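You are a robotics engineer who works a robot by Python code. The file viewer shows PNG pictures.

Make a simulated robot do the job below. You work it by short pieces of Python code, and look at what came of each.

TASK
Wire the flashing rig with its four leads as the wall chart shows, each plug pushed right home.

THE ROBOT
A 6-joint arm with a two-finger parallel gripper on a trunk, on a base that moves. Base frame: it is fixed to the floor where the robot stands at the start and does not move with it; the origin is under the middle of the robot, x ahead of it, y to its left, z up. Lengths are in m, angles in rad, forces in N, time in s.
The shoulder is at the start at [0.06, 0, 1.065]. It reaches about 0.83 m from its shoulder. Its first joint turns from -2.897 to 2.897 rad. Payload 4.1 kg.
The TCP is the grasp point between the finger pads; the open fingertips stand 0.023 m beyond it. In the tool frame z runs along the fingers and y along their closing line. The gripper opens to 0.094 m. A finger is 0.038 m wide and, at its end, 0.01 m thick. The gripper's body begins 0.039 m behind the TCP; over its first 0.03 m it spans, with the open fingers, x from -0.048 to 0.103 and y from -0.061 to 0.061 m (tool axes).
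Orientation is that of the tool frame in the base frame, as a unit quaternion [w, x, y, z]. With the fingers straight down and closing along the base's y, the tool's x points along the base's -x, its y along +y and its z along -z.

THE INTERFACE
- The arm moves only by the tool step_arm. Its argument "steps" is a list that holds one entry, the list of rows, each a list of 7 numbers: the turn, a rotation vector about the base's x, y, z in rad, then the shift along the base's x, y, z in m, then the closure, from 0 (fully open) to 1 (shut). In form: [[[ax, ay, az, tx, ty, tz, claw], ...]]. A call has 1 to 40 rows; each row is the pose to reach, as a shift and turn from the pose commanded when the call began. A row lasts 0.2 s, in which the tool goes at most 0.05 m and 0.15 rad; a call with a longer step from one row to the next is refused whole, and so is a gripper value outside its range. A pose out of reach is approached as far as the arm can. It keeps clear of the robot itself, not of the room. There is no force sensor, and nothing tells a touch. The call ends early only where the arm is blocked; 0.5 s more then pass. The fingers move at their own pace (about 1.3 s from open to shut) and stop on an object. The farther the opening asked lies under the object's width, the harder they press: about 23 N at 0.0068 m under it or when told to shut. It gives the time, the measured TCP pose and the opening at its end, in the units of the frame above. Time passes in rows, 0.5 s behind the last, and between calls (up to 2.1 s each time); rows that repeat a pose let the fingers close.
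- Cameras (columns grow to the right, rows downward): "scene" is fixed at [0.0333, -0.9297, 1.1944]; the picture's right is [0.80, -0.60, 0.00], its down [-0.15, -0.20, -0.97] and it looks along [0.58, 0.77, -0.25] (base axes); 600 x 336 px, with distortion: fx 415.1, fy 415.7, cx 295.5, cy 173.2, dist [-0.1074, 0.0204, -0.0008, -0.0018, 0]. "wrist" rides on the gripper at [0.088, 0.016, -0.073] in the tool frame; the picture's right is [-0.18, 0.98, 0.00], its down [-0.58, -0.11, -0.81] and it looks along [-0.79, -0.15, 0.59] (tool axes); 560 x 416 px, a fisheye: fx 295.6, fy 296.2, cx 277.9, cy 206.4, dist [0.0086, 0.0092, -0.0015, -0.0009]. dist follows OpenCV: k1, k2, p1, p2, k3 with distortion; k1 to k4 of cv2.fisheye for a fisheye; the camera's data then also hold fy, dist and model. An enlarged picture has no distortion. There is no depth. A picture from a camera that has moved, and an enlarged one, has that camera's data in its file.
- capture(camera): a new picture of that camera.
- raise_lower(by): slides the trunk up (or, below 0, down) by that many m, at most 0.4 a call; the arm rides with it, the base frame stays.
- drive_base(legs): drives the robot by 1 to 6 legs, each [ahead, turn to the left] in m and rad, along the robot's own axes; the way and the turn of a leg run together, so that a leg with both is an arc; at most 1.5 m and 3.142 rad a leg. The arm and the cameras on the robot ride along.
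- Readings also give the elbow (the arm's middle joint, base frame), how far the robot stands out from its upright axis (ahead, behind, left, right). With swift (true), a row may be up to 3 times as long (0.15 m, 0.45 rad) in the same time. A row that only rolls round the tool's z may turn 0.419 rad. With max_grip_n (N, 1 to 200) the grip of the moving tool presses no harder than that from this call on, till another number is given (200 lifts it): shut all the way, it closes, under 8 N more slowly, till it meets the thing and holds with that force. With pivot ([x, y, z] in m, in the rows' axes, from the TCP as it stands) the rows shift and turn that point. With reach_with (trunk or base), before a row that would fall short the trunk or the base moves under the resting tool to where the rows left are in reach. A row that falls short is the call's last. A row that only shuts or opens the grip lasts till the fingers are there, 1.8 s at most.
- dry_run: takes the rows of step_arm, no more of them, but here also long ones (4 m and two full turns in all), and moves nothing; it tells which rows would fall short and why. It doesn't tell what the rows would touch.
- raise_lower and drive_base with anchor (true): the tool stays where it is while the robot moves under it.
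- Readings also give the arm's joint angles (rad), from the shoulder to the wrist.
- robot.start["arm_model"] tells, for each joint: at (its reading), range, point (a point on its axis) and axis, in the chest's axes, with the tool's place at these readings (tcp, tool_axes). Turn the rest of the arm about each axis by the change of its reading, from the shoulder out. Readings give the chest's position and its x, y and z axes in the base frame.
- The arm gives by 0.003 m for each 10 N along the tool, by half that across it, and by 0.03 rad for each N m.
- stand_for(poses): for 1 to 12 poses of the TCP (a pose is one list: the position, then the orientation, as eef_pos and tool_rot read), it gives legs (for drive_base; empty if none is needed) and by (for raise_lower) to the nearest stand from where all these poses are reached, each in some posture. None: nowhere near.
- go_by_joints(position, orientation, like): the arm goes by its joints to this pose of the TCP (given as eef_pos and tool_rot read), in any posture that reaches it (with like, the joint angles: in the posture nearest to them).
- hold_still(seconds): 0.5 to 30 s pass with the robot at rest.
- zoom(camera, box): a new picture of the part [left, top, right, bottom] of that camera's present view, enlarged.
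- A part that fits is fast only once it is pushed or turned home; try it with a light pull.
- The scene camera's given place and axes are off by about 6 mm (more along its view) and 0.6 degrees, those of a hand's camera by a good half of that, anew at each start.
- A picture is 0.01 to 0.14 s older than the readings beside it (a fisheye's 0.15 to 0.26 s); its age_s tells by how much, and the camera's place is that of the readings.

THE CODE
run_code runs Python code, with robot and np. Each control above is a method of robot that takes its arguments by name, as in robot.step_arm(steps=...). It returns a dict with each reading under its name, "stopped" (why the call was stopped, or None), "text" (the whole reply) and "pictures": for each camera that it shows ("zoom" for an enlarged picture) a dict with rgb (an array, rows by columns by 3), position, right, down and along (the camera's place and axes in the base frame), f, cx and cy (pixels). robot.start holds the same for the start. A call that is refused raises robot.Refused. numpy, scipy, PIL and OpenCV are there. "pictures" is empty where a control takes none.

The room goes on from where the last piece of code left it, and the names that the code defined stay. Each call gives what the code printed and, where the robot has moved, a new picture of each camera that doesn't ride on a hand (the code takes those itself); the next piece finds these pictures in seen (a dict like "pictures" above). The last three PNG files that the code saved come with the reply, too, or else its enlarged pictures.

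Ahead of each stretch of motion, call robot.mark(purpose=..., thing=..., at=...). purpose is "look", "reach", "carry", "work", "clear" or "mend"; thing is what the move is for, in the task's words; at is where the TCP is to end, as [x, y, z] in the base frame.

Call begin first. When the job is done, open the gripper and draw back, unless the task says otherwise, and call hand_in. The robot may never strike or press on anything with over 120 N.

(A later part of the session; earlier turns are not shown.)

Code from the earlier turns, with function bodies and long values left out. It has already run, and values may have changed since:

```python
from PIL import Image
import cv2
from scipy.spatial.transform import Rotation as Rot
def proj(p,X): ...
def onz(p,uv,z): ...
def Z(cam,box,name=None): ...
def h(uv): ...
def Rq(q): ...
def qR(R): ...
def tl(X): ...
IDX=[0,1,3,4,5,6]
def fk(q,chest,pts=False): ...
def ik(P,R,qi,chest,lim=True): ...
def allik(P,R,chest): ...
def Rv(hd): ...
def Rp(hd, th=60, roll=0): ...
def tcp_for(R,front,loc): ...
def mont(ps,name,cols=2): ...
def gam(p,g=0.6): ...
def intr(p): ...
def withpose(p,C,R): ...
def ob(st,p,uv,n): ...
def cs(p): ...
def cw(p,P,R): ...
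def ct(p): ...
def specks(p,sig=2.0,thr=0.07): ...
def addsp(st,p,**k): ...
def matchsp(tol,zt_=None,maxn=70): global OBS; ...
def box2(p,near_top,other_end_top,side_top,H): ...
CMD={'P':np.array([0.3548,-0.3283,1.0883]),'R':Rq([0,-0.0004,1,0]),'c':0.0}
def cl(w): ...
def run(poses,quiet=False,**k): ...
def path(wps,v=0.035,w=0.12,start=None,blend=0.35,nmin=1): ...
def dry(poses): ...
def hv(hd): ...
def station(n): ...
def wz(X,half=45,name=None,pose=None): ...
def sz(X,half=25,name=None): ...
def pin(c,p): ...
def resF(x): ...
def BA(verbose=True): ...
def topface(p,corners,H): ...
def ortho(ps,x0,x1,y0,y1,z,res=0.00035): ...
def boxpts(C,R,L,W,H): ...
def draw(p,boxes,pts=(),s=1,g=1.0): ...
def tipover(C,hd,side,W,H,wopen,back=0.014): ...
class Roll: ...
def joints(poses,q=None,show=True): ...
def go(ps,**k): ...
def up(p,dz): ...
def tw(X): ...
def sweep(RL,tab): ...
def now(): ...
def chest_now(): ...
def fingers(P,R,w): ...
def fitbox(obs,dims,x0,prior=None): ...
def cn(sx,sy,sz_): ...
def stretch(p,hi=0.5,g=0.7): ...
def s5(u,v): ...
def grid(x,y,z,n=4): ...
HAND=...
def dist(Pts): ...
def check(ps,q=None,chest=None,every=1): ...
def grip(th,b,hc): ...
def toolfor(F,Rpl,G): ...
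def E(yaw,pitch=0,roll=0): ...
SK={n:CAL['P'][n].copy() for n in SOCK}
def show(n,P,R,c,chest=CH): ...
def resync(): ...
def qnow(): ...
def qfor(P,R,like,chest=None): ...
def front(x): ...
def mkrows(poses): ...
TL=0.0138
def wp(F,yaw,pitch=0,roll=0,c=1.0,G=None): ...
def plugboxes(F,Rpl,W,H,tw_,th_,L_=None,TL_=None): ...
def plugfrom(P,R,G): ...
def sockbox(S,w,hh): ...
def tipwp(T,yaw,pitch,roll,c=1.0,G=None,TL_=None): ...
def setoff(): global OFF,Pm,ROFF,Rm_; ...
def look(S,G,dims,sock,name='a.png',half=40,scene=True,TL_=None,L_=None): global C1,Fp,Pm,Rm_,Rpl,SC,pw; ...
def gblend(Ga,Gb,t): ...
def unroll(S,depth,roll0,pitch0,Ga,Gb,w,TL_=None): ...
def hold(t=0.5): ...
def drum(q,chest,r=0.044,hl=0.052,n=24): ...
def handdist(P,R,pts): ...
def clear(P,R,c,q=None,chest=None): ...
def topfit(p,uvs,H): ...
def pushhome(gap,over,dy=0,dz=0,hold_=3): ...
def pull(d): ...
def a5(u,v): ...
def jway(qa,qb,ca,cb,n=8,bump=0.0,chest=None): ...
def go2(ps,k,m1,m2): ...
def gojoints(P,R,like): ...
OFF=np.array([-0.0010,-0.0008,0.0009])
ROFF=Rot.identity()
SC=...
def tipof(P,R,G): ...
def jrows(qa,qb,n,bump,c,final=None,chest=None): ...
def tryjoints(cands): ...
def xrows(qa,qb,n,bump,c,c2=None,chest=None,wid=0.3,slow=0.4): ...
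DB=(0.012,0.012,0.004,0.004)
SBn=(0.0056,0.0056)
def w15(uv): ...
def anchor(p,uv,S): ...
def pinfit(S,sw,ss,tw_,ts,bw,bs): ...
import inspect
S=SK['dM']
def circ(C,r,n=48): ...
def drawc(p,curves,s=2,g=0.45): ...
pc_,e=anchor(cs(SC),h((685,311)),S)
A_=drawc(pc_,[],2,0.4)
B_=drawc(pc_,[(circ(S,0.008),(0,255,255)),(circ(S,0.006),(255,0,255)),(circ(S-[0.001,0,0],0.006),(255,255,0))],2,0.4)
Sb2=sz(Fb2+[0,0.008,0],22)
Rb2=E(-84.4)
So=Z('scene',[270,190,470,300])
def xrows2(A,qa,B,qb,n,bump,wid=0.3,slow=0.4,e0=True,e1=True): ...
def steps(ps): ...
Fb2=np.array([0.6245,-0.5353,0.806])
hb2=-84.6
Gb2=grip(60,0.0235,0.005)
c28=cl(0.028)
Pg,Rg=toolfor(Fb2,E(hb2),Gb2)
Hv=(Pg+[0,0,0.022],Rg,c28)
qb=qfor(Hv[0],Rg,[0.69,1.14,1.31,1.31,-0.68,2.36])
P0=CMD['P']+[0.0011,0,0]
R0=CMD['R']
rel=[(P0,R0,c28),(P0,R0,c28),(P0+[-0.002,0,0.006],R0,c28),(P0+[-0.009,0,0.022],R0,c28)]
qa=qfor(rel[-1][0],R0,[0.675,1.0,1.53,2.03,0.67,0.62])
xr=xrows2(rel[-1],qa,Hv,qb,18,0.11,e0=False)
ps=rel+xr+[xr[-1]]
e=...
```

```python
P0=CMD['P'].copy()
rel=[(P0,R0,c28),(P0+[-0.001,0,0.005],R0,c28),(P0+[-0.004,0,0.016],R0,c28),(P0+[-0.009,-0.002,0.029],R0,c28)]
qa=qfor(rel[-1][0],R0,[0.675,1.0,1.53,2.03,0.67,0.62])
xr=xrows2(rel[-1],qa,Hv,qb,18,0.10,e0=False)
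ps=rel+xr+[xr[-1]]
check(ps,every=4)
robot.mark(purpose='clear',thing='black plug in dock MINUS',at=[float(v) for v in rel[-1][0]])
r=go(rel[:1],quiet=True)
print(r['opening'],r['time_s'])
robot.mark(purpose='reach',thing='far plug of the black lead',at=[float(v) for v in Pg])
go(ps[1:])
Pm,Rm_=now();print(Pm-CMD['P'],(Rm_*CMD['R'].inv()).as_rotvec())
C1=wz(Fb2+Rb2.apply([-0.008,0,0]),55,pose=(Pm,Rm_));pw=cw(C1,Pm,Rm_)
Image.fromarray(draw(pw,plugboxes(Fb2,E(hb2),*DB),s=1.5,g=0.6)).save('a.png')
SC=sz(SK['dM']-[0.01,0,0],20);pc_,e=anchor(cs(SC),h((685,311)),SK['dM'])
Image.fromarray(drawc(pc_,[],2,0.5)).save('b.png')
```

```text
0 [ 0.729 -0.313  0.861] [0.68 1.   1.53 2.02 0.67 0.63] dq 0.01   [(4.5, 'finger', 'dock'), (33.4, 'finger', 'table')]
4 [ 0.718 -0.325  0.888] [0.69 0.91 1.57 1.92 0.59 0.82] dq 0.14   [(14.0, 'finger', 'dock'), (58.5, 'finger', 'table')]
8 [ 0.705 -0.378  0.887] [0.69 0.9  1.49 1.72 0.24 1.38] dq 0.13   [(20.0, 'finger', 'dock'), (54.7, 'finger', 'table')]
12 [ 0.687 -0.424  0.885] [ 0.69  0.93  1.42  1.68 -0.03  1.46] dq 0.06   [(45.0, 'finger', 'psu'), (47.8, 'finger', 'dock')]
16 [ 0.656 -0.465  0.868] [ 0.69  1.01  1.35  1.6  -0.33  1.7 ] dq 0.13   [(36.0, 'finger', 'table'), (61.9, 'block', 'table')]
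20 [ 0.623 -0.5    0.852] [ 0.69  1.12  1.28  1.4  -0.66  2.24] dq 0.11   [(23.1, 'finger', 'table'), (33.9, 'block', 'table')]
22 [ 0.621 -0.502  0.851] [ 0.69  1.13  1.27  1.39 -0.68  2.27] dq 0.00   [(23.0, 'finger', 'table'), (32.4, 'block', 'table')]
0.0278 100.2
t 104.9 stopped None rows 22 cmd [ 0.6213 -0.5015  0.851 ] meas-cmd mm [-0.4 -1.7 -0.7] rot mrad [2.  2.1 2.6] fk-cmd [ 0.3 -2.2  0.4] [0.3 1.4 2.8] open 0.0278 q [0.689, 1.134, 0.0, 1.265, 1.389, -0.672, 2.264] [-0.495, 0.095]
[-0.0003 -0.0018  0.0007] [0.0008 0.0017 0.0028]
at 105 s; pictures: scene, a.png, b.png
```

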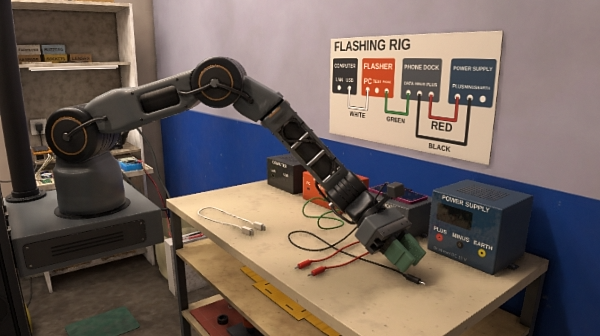

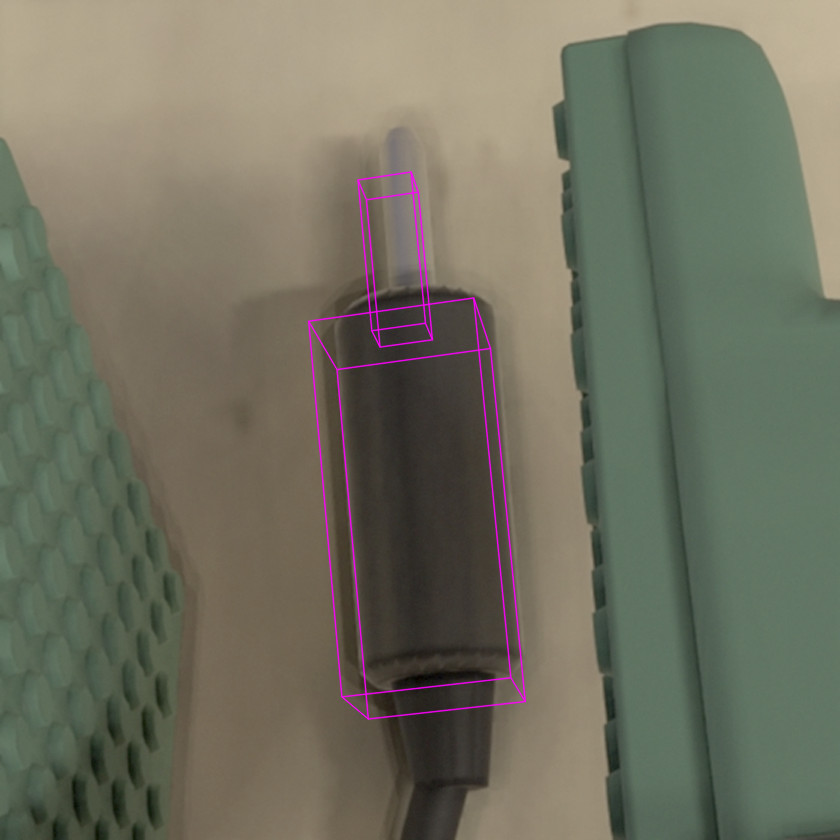

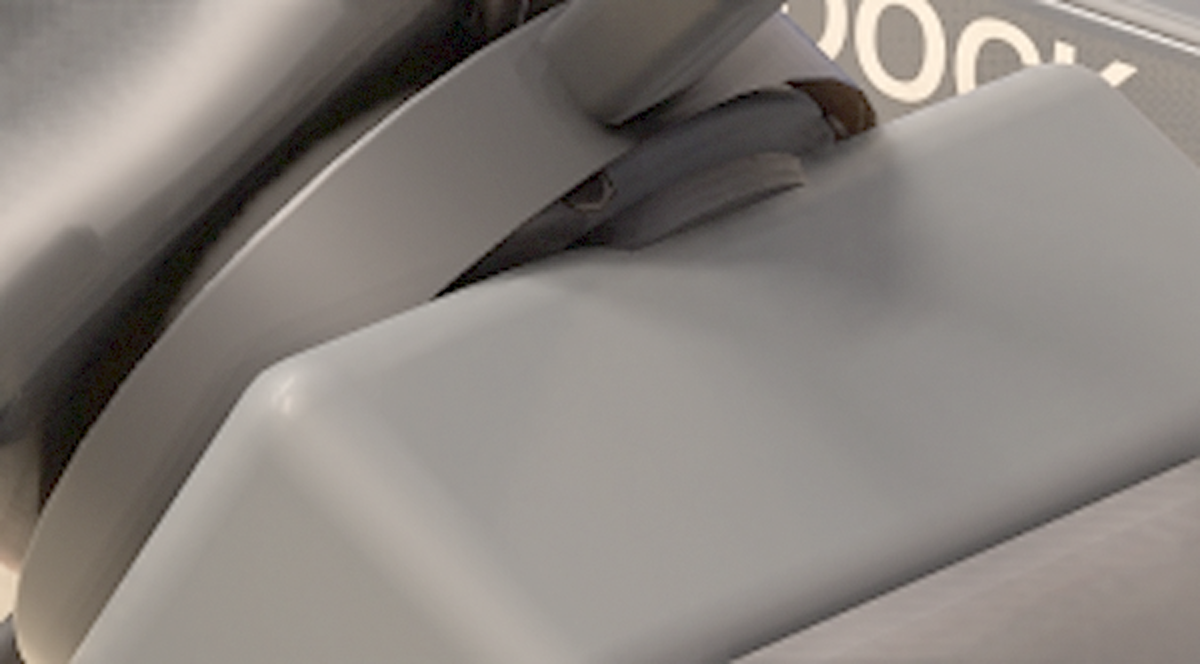

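```python
C1=wz(Fb2+Rb2.apply([-0.008,0,0]),55,pose=(Pm,Rm_));pw=cw(C1,Pm,Rm_)
print({k:v for k,v in C1.items() if k!='rgb'})
print(pw['position'])
Image.fromarray(draw(pw,plugboxes(Fb2,E(hb2),*DB),s=1.5,g=0.6)).save('a.png')
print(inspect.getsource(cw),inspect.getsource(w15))
```

```text
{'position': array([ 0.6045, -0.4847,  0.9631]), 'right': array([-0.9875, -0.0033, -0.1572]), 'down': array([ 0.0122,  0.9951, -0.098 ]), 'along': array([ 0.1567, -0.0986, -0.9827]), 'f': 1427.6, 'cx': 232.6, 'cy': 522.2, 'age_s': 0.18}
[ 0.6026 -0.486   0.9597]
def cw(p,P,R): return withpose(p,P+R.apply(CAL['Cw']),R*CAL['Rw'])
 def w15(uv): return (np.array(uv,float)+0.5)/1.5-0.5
at 105 s; pictures: a.png
```

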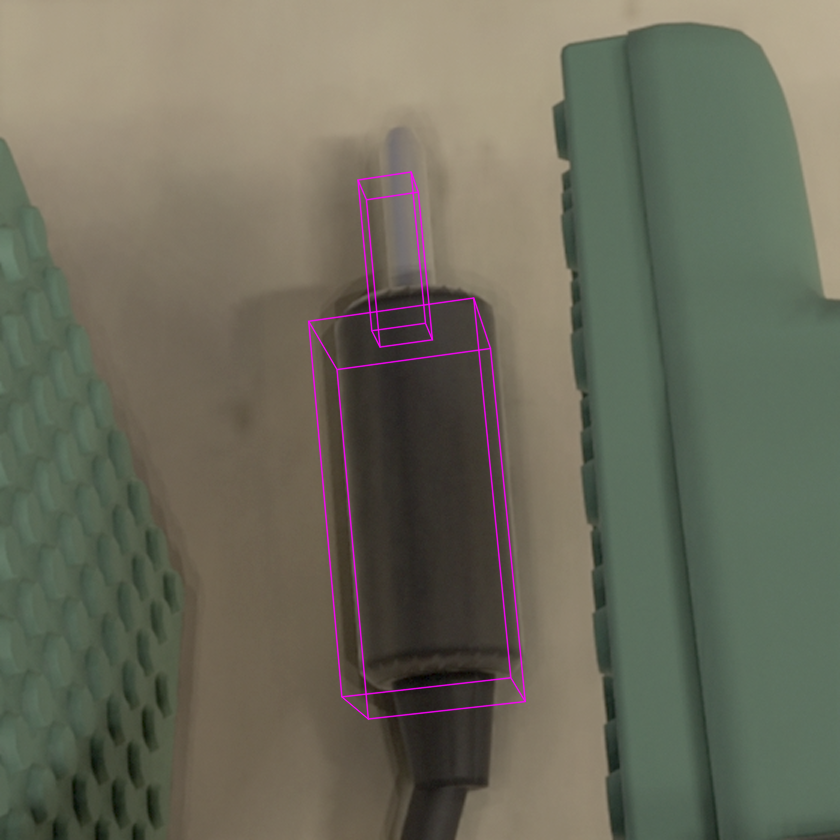

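```python
tp=onz(pw,w15((399,127)),0.806);rr=onz(pw,w15((443,675)),0.806)
d=tp-rr;hd=np.degrees(np.arctan2(d[1],d[0]));print(tp,rr,np.linalg.norm(d),hd)
Fb2=tp-E(hd).apply([TL,0,0]);hb2=hd;print(Fb2)
setoff()
Pg,Rg=toolfor(Fb2,E(hb2),Gb2);Pg=Pg-OFF*[1,1,0.5];Rg=ROFF.inv()*Rg
print(Pg-CMD['P'])
ps=path([(Pg,Rg,c28)],v=0.009)+[(Pg,Rg,1.0)]
check(ps,every=2)
robot.mark(purpose='reach',thing='far plug of the black lead',at=[float(v) for v in Pg])
go(ps)
Pm,Rm_=now();print(Pm-CMD['P'],(Rm_*CMD['R'].inv()).as_rotvec())
Fp,Rpl=plugfrom(Pm,Rm_,Gb2)
C1=wz(Fp+Rpl.apply([-0.002,0,0]),55,pose=(Pm,Rm_));pw=cw(C1,Pm,Rm_)
Image.fromarray(draw(pw,plugboxes(Fp,Rpl,*DB),s=1.5,g=0.6)).save('a.png')
SC=sz(Fp,22);Image.fromarray(draw(cs(SC),plugboxes(Fp,Rpl,*DB)[1:],s=2,g=0.7)).save('b.png')
```

```text
[ 0.6248 -0.5514  0.806 ] [ 0.6214 -0.5097  0.806 ] 0.0418303751421087 -85.37925302825242
[ 0.6237 -0.5376  0.806 ]
[-0.0001 -0.0005 -0.0224]
0 [ 0.621 -0.502  0.849] [ 0.69  1.14  1.27  1.39 -0.68  2.28] dq 0.01   [(21.1, 'finger', 'table'), (30.5, 'block', 'table')]
2 [ 0.621 -0.502  0.836] [ 0.68  1.17  1.24  1.38 -0.69  2.29] dq 0.02   [(8.1, 'finger', 'table'), (17.4, 'block', 'table')]
4 [ 0.621 -0.502  0.829] [ 0.68  1.19  1.23  1.38 -0.69  2.3 ] dq 0.01   [(0.6, 'finger', 'table'), (9.9, 'block', 'table')]
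5 [ 0.621 -0.502  0.829] [ 0.68  1.19  1.23  1.38 -0.69  2.3 ] dq 0.00   [(0.6, 'finger', 'table'), (9.9, 'block', 'table')]
t 106.8 stopped None rows 6 cmd [ 0.6212 -0.502   0.8286] meas-cmd mm [-0.1 -1.6  0.3] rot mrad [-3.3 -2.5  2.9] fk-cmd [-0.6 -1.2 -0.3] [-2.1 -2.4  0.2] open 0.0104 q [0.686, 1.194, 0.0, 1.227, 1.375, -0.691, 2.304] [-0.495, 0.095]
[-0.0009 -0.0011  0.0006] [-0.0025 -0.0025  0.0011]
at 107 s; pictures: scene, a.png, b.png
```

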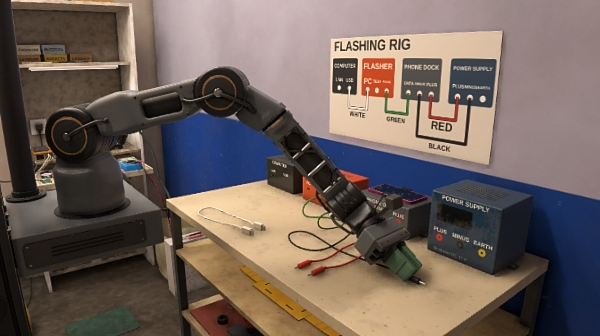

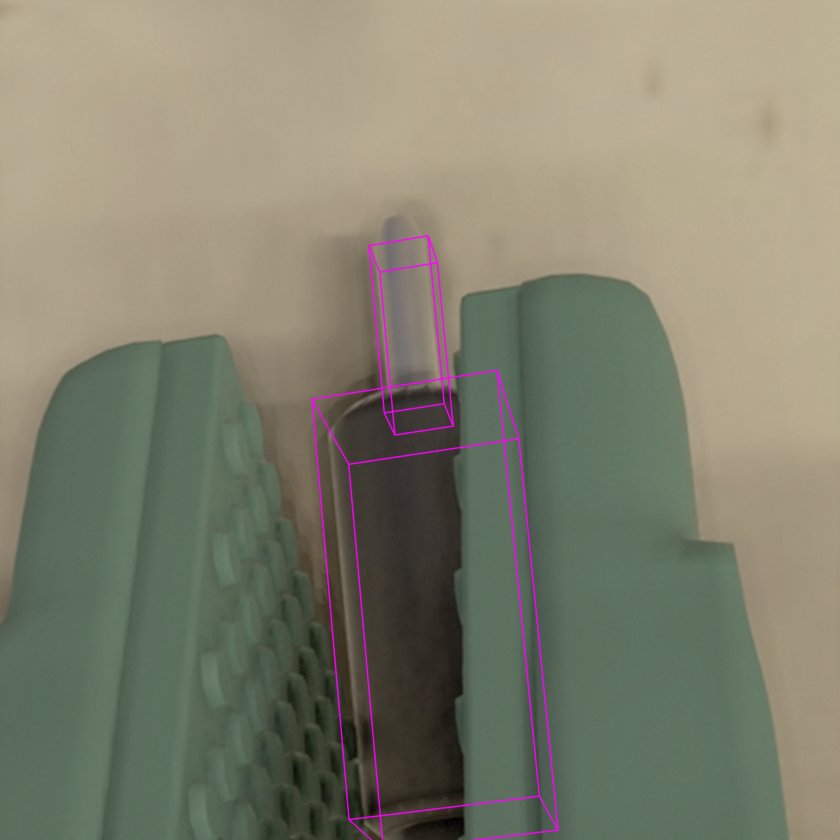

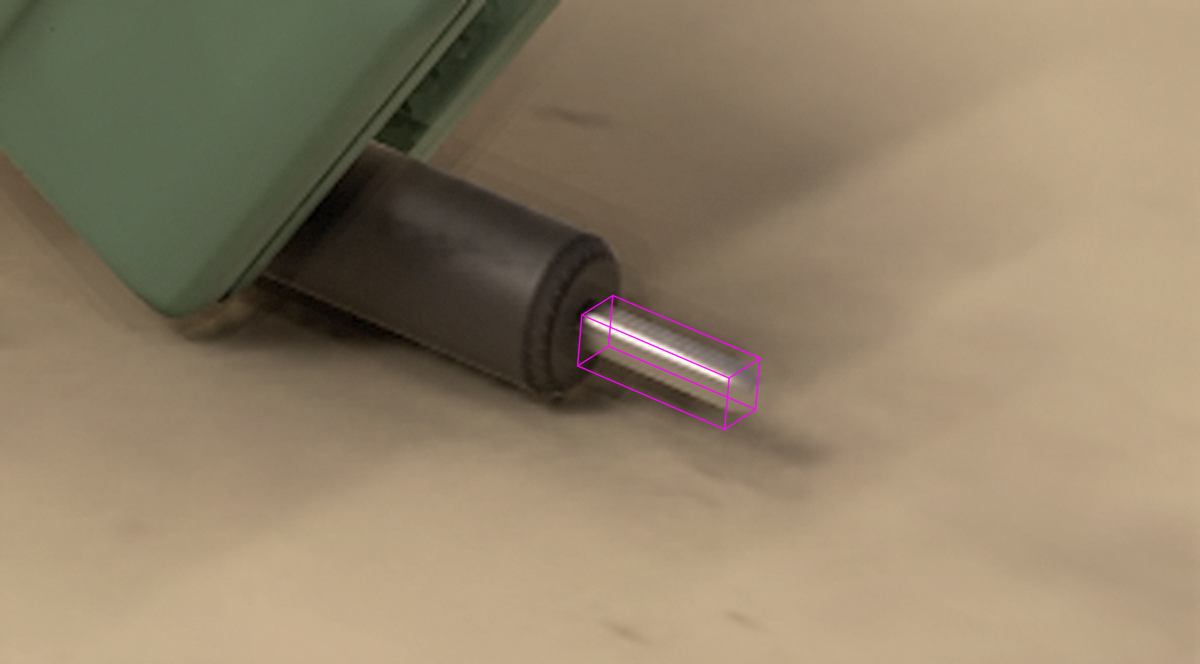

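```python
S=SK['pM'];Gg=Gb2;OFF=np.array([-0.0006,-0.0003,0.0006]);ROFF=Rot.identity()
ROLL=-28
B=tipwp(S+[-0.016,0,0.002],0,0,ROLL,1.0,Gb2);qb=qfor(B[0],B[1],[0.92,1.3,0.9,1.7,0.6,0.55]);print(qb)
P0=CMD['P'].copy();R0=CMD['R']
up=[(P0+[0,0,0.004],R0,1.0),(P0+[0.001,0,0.014],R0,1.0)]
qa=qfor(up[-1][0],R0,[0.686,1.194,1.227,1.375,-0.691,2.304])
xr=xrows2(up[-1],qa,B,qb,21,0.035,e0=False)
ps=up+xr+[xr[-1]]
steps(ps);check(ps);dry(ps)
for p in ps: print(np.round(tipof(p[0],p[1],Gb2),3),np.round(plugfrom(p[0],p[1],Gb2)[1].as_euler('ZYX',degrees=True)))
```

```text
[0.9179 1.3011 0.     0.9131 1.7063 0.5828 0.5327]
[(4, 0.0), (10, 0.0), (7, 0.12), (6, 0.12), (6, 0.12), (6, 0.12), (6, 0.12), (6, 0.11), (6, 0.08), (6, 0.06), (5, 0.05), (4, 0.05), (4, 0.04), (3, 0.04), (3, 0.05), (3, 0.05), (3, 0.07), (3, 0.11), (3, 0.13), (4, 0.13), (4, 0.13), (3, 0.1), (1, 0.03), (0, 0.0)]
0 [ 0.621 -0.502  0.833] [ 0.68  1.18  1.23  1.39 -0.69  2.29] dq 0.01   [(4.6, 'finger', 'table'), (13.9, 'block', 'table')]
1 [ 0.622 -0.502  0.843] [ 0.68  1.16  1.24  1.4  -0.69  2.27] dq 0.02   [(14.6, 'finger', 'table'), (23.9, 'block', 'table')]
2 [ 0.627 -0.505  0.84 ] [ 0.7   1.16  1.23  1.43 -0.62  2.14] dq 0.14   [(10.8, 'finger', 'table'), (22.6, 'block', 'table')]
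3 [ 0.633 -0.508  0.838] [ 0.71  1.16  1.21  1.45 -0.55  2.  ] dq 0.14   [(7.9, 'finger', 'table'), (22.1, 'block', 'table')]
4 [ 0.638 -0.511  0.836] [ 0.72  1.17  1.19  1.47 -0.48  1.86] dq 0.14   [(6.0, 'finger', 'table'), (22.4, 'block', 'table')]
5 [ 0.644 -0.513  0.836] [ 0.73  1.17  1.17  1.5  -0.41  1.72] dq 0.14   [(4.9, 'finger', 'table'), (23.1, 'block', 'table')]
6 [ 0.65  -0.515  0.836] [ 0.75  1.17  1.15  1.52 -0.35  1.59] dq 0.14   [(4.6, 'finger', 'table'), (24.3, 'block', 'table')]
7 [ 0.656 -0.517  0.836] [ 0.76  1.18  1.14  1.55 -0.28  1.45] dq 0.13   [(4.9, 'finger', 'table'), (25.7, 'block', 'table')]
8 [ 0.662 -0.519  0.837] [ 0.77  1.18  1.12  1.56 -0.21  1.37] dq 0.09   [(5.9, 'finger', 'table'), (27.2, 'block', 'table')]
9 [ 0.667 -0.521  0.838] [ 0.78  1.19  1.1   1.57 -0.15  1.32] dq 0.06   [(7.2, 'finger', 'table'), (28.6, 'block', 'table')]
10 [ 0.671 -0.522  0.84 ] [ 0.79  1.19  1.09  1.57 -0.09  1.3 ] dq 0.06   [(8.6, 'finger', 'table'), (29.7, 'block', 'table')]
11 [ 0.675 -0.522  0.841] [ 0.8   1.2   1.08  1.57 -0.04  1.3 ] dq 0.05   [(9.9, 'finger', 'table'), (30.7, 'block', 'table')]
12 [ 0.679 -0.523  0.842] [0.81 1.2  1.06 1.57 0.01 1.3 ] dq 0.05   [(11.1, 'finger', 'table'), (31.5, 'block', 'table')]
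13 [ 0.682 -0.523  0.843] [0.82 1.21 1.05 1.57 0.06 1.3 ] dq 0.05   [(12.2, 'finger', 'table'), (32.2, 'block', 'table')]
14 [ 0.685 -0.523  0.844] [0.83 1.22 1.04 1.57 0.11 1.29] dq 0.05   [(13.4, 'finger', 'table'), (32.7, 'block', 'table')]
15 [ 0.688 -0.523  0.845] [0.84 1.23 1.02 1.58 0.17 1.26] dq 0.06   [(14.7, 'finger', 'table'), (33.0, 'block', 'table')]
16 [ 0.691 -0.522  0.846] [0.85 1.24 1.   1.59 0.24 1.2 ] dq 0.07   [(16.1, 'finger', 'table'), (33.0, 'block', 'table')]
17 [ 0.693 -0.521  0.848] [0.87 1.25 0.98 1.61 0.31 1.08] dq 0.11   [(17.9, 'finger', 'table'), (32.6, 'block', 'table')]
18 [ 0.696 -0.521  0.851] [0.88 1.26 0.97 1.63 0.38 0.95] dq 0.14   [(20.3, 'finger', 'table'), (32.4, 'block', 'table')]
19 [ 0.697 -0.52   0.854] [0.89 1.27 0.95 1.66 0.44 0.81] dq 0.14   [(23.4, 'finger', 'table'), (32.6, 'block', 'table')]
20 [ 0.699 -0.52   0.857] [0.91 1.29 0.93 1.68 0.51 0.67] dq 0.14   [(27.3, 'finger', 'table'), (33.1, 'finger', 'psu')]
21 [ 0.699 -0.519  0.86 ] [0.91 1.3  0.92 1.7  0.57 0.57] dq 0.10   [(30.7, 'finger', 'table'), (33.3, 'finger', 'psu')]
22 [ 0.699 -0.519  0.861] [0.92 1.3  0.91 1.71 0.58 0.53] dq 0.03   [(32.0, 'finger', 'table'), (33.4, 'finger', 'psu')]
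23 [ 0.699 -0.519  0.861] [0.92 1.3  0.91 1.71 0.58 0.53] dq 0.00   [(32.0, 'finger', 'table'), (33.4, 'finger', 'psu')]
every row is in reach
[ 0.625 -0.55   0.81 ] [-86.  -0.   0.]
[ 0.626 -0.55   0.82 ] [-86.  -0.   0.]
[ 0.633 -0.552  0.815] [-81.   2.  -4.]
[ 0.641 -0.553  0.811] [-76.   5.  -7.]
[ 0.65  -0.554  0.808] [-70.   7. -10.]
[ 0.658 -0.555  0.806] [-65.   9. -13.]
[ 0.667 -0.555  0.805] [-59.  11. -15.]
[ 0.676 -0.555  0.805] [-53.  12. -17.]
[ 0.684 -0.555  0.806] [-49.  12. -18.]
[ 0.692 -0.555  0.807] [-45.  12. -17.]
[ 0.699 -0.554  0.808] [-42.  12. -15.]
[ 0.704 -0.554  0.81 ] [-40.  11. -13.]
[ 0.709 -0.553  0.811] [-38.  11. -12.]
[ 0.714 -0.552  0.812] [-36.  10. -10.]
[ 0.719 -0.55   0.814] [-34.   9.  -8.]
[ 0.724 -0.548  0.816] [-31.   8.  -8.]
[ 0.729 -0.545  0.818] [-27.   7.  -8.]
[ 0.734 -0.542  0.821] [-22.   6. -10.]
[ 0.738 -0.539  0.825] [-16.   4. -14.]
[ 0.742 -0.536  0.829] [-10.   3. -18.]
[ 0.745 -0.533  0.835] [ -5.   1. -23.]
[ 0.746 -0.531  0.839] [ -1.   0. -27.]
[ 0.747 -0.53   0.841] [ -0.  -0. -28.]
[ 0.747 -0.53   0.841] [ -0.  -0. -28.]
at 107 s; pictures: scene
```

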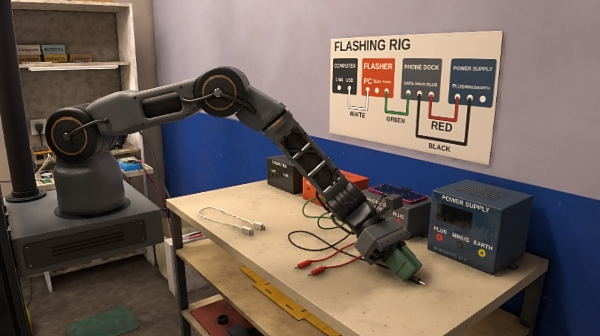

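```python
xr=xrows2(up[-1],qa,B,qb,21,0.085,e0=False)
ps=up+xr+[xr[-1]]
check(ps,every=3);zs=[tipof(p[0],p[1],Gb2)[2] for p in ps];print(np.round(zs,3))
assert min(zs[1:])>0.817
robot.mark(purpose='carry',thing='far black plug to power supply MINUS',at=[float(v) for v in B[0]])
go(ps)
look(S,Gb2,DB,SBn)
```

```text
0 [ 0.621 -0.502  0.833] [ 0.68  1.18  1.23  1.39 -0.69  2.29] dq 0.01   [(4.6, 'finger', 'table'), (13.9, 'block', 'table')]
3 [ 0.635 -0.511  0.849] [ 0.71  1.15  1.21  1.45 -0.55  2.  ] dq 0.14   [(19.4, 'finger', 'table'), (32.7, 'block', 'table')]
6 [ 0.656 -0.521  0.862] [ 0.75  1.13  1.15  1.52 -0.35  1.59] dq 0.14   [(31.1, 'finger', 'table'), (48.3, 'block', 'table')]
9 [ 0.674 -0.528  0.873] [ 0.78  1.14  1.1   1.57 -0.15  1.32] dq 0.06   [(42.4, 'finger', 'table'), (59.0, 'rail', 'psu')]
12 [ 0.686 -0.53   0.878] [0.81 1.15 1.06 1.57 0.01 1.3 ] dq 0.05   [(46.5, 'finger', 'psu'), (47.2, 'finger', 'table')]
15 [ 0.694 -0.529  0.876] [0.84 1.18 1.02 1.58 0.17 1.26] dq 0.06   [(37.5, 'finger', 'psu'), (45.9, 'finger', 'table')]
18 [ 0.699 -0.525  0.869] [0.88 1.24 0.97 1.63 0.38 0.95] dq 0.14   [(31.8, 'finger', 'psu'), (38.4, 'finger', 'table')]
21 [ 0.699 -0.52   0.862] [0.91 1.3  0.92 1.7  0.57 0.57] dq 0.10   [(32.3, 'finger', 'table'), (33.0, 'finger', 'psu')]
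23 [ 0.699 -0.519  0.861] [0.92 1.3  0.91 1.71 0.58 0.53] dq 0.00   [(32.0, 'finger', 'table'), (33.4, 'finger', 'psu')]
[0.81  0.82  0.821 0.823 0.826 0.829 0.833 0.837 0.84  0.844 0.846 0.848 0.849 0.85  0.849 0.848 0.847 0.845 0.844 0.842 0.841 0.841 0.841 0.841]
t 111.8 stopped None rows 24 cmd [ 0.6992 -0.5193  0.8614] meas-cmd mm [-0.4  0.3 -0.3] rot mrad [-0.1  3.2  1.6] fk-cmd [-1.4 -1.1 -1. ] [ 1.5  2.8 -3. ] open 0.0104 q [0.92, 1.302, 0.0, 0.913, 1.703, 0.581, 0.536] [-0.495, 0.095]
off [-0.0015 -0.0004 -0.0001] tip-S [-0.0169 -0.0001  0.0012] [ -0.0857   0.1656 -27.9466]
at 112 s; pictures: scene, a.png, b.png
```

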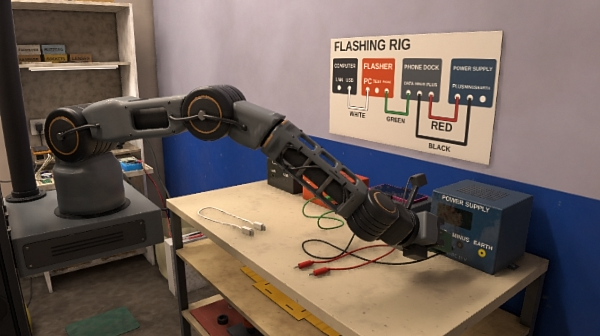

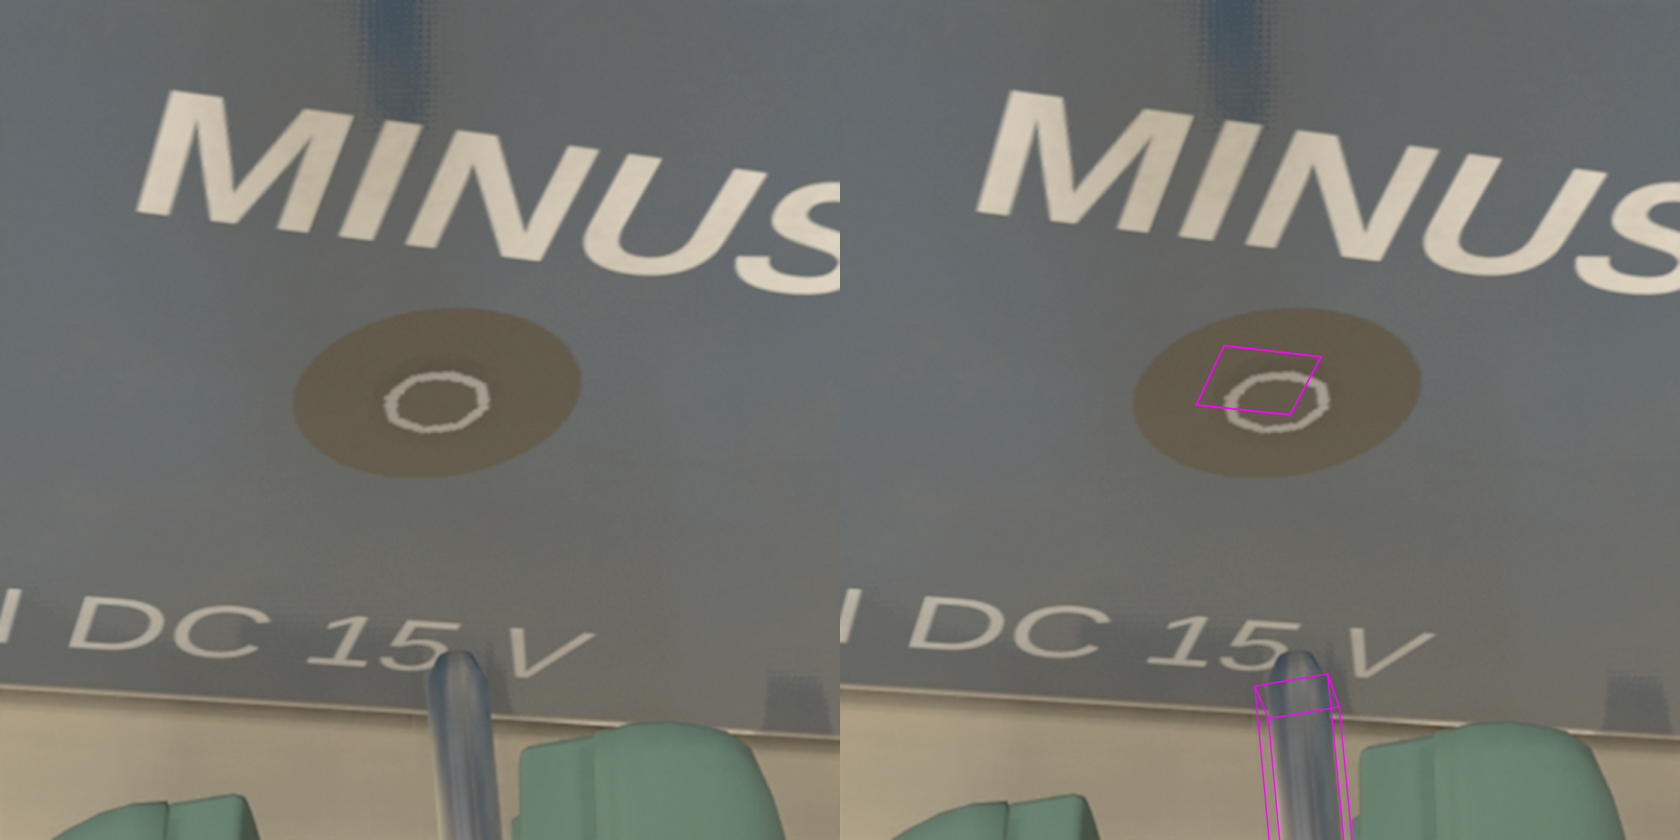

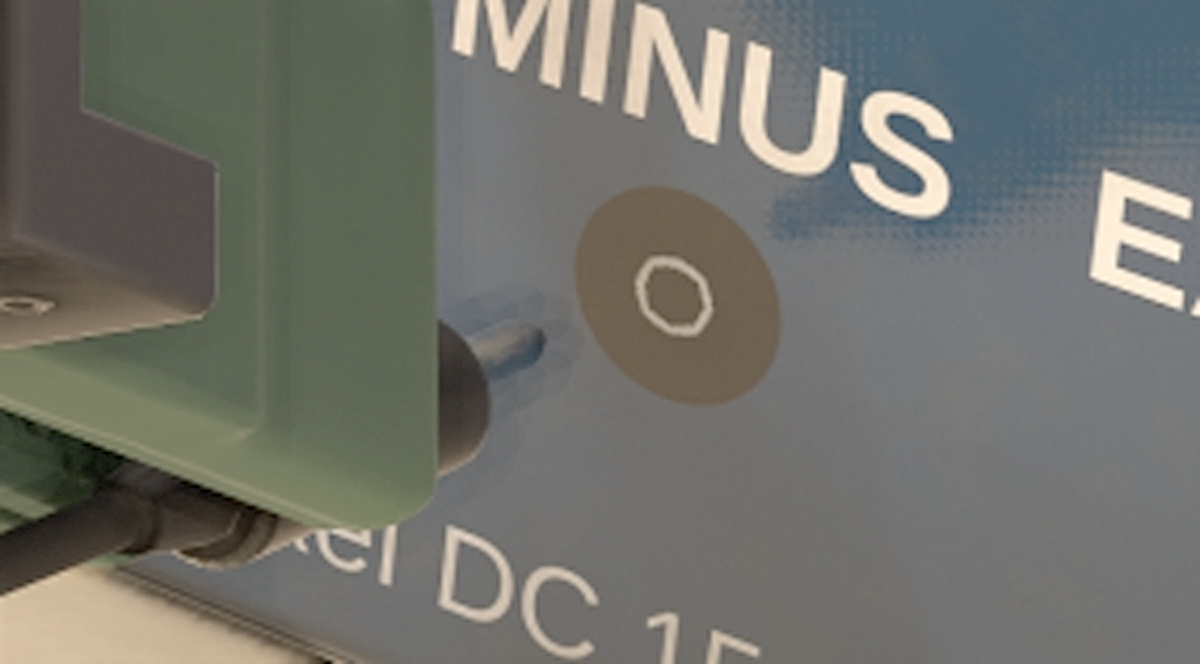

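```python
dT,ax_=pinfit(S,(437,402),(674,296),(457,656),(538,337),(470,838),(482,357))
Image.fromarray(draw(cs(SC),plugboxes(Fp,Rpl,*DB)[1:]+[sockbox(S,*SBn)],s=2,g=0.6)).save('b.png')
```

```text
cam shifts [0.001  0.0011 0.0002] [ 0. -0. -0.] tip-S [-0.0158  0.0008  0.0011] [0.0002, 0.0002] yaw -2.2 pitch(down) 2.2
at 112 s; pictures: b.png
```

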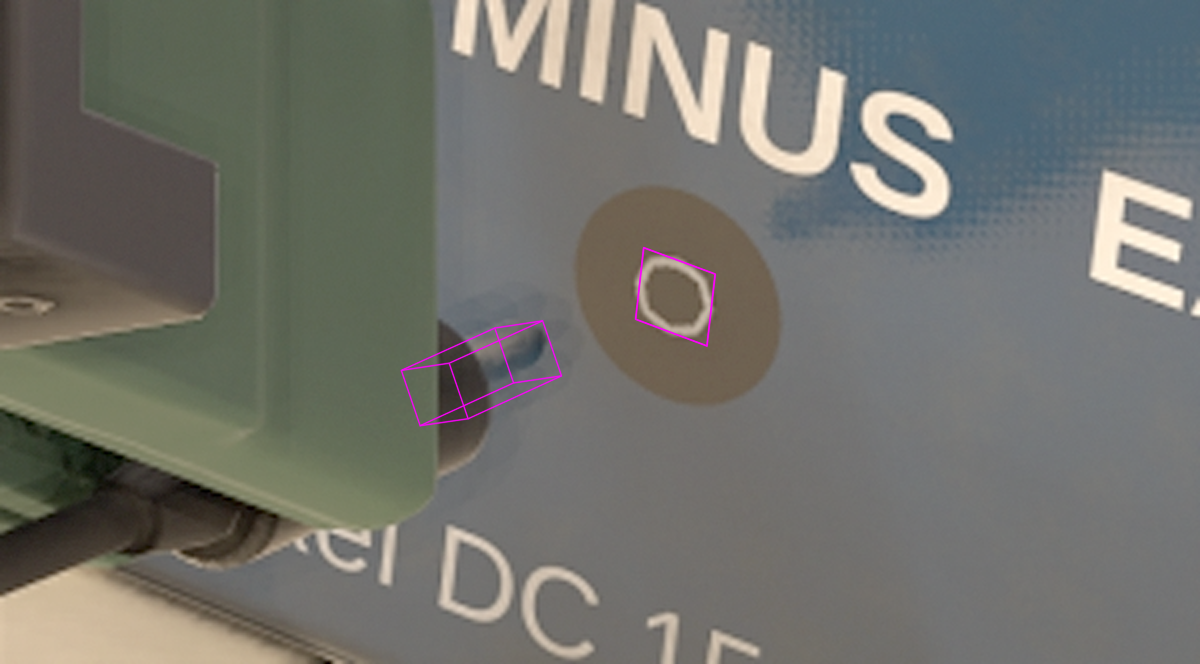

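```python
def feed(dT,G,depth=0.005,dyaw=0,dpitch=0):
    T0=tipof(CMD['P'],CMD['R'],G);Sc=T0-dT;dR=E(dyaw,dpitch);R1=dR*CMD['R'];arm=dR.apply(CMD['P']-T0)
    f=lambda d:(Sc+[d,0,0]+arm,R1,1.0)
    return path([f(max(-0.008,dT[0]/2)),f(-0.002)],v=0.007,w=0.1)+[f(d) for d in (0.0005,0.003,depth,depth)]
ps=feed(dT,Gb2,0.005,1.0,-0.5)
check(ps,every=3)
robot.mark(purpose='carry',thing='far black plug into power supply MINUS',at=[float(v) for v in ps[-1][0]])
go(ps)
look(S,Gb2,DB,SBn)
```

```text
0 [ 0.701 -0.52   0.861] [0.92 1.31 0.9  1.7  0.59 0.54] dq 0.02   [(31.7, 'finger', 'psu'), (31.7, 'finger', 'table')]
3 [ 0.713 -0.521  0.86 ] [0.91 1.36 0.8  1.64 0.59 0.62] dq 0.01   [(19.9, 'finger', 'psu'), (30.6, 'finger', 'table')]
6 [ 0.72  -0.521  0.86 ] [0.9  1.38 0.76 1.61 0.58 0.66] dq 0.01   [(12.9, 'finger', 'psu'), (30.6, 'finger', 'table')]
7 [ 0.72  -0.521  0.86 ] [0.9  1.38 0.76 1.61 0.58 0.66] dq 0.00   [(12.9, 'finger', 'psu'), (30.6, 'finger', 'table')]
t 113.5 stopped None rows 8 cmd [ 0.7196 -0.521   0.8599] meas-cmd mm [-1.3  0.5  0. ] rot mrad [-1.9  0.5 -2. ] fk-cmd [-0.8 -0.7 -0.7] [-2.7  2.7  0.6] open 0.0104 q [0.899, 1.384, 0.0, 0.754, 1.602, 0.578, 0.661] [-0.495, 0.095]
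off [-0.0014 -0.0001  0.0002] tip-S [ 0.004  -0.0007  0.0005] [  0.9833  -0.3858 -28.1366]
at 114 s; pictures: scene, a.png, b.png
```

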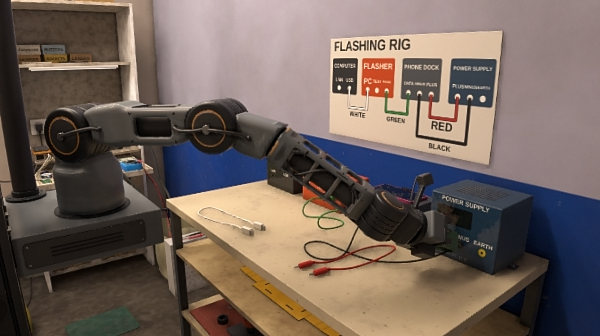

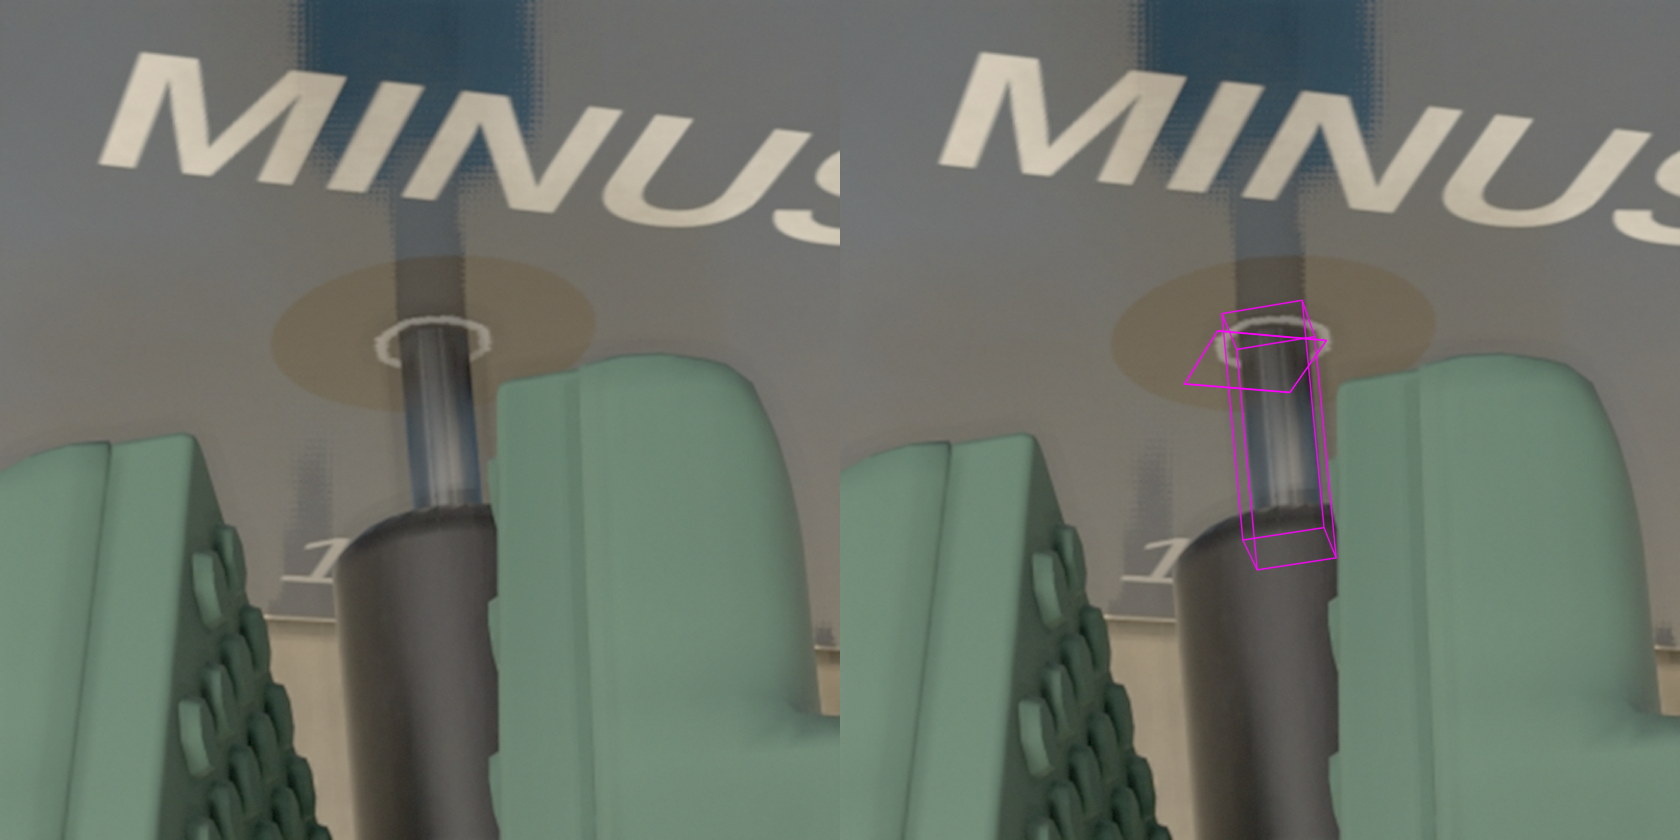

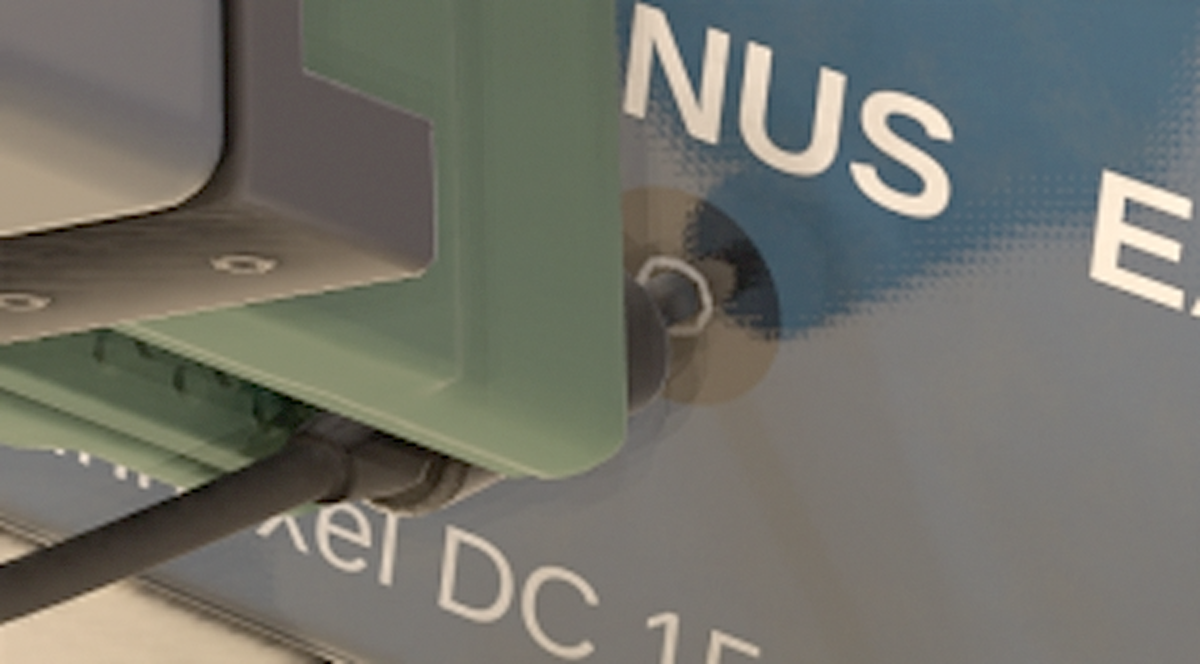

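```python
ps=pushhome(0.0093,0.008,hold_=2)[2:]
robot.mark(purpose='work',thing='press black plug home in power supply MINUS',at=[float(v) for v in CMD['P']+[0.0093,0,0]])
go(ps)
look(S,Gb2,DB,SBn,name='c.png',scene=False)
ps=pull(0.0095)
robot.mark(purpose='work',thing='light pull on black plug in power supply MINUS',at=[float(v) for v in ps[-1][0]])
go(ps)
look(S,Gb2,DB,SBn)
```

```text
t 115.2 stopped None rows 8 cmd [ 0.7369 -0.521   0.8599] meas-cmd mm [-9.7 -1.4  0.4] rot mrad [ 3.2 15.2 -2.6] fk-cmd [-7.3 -2.  -0.5] [ 1.9 14.2 -4. ] open 0.0104 q [0.885, 1.429, 0.0, 0.656, 1.506, 0.56, 0.78] [-0.495, 0.095]
off [-0.0085 -0.0016  0.0005] tip-S [ 0.0139 -0.0022  0.0001] [  0.7989   0.332  -27.8533]
t 116.3 stopped None rows 5 cmd [ 0.7274 -0.521   0.8599] meas-cmd mm [ 0.8 -1.3  0.4] rot mrad [-2.9  0.9 -0.4] fk-cmd [ 0.3 -1.8  0.4] [-5.5 -1.1 -4. ] open 0.0104 q [0.888, 1.417, 0.0, 0.686, 1.564, 0.565, 0.717] [-0.495, 0.095]
off [ 0.0001 -0.0014  0.0011] tip-S [ 0.0133 -0.0022  0.0014] [  0.8434  -0.5196 -28.2651]
at 116 s; pictures: scene, c.png, a.png, b.png
```

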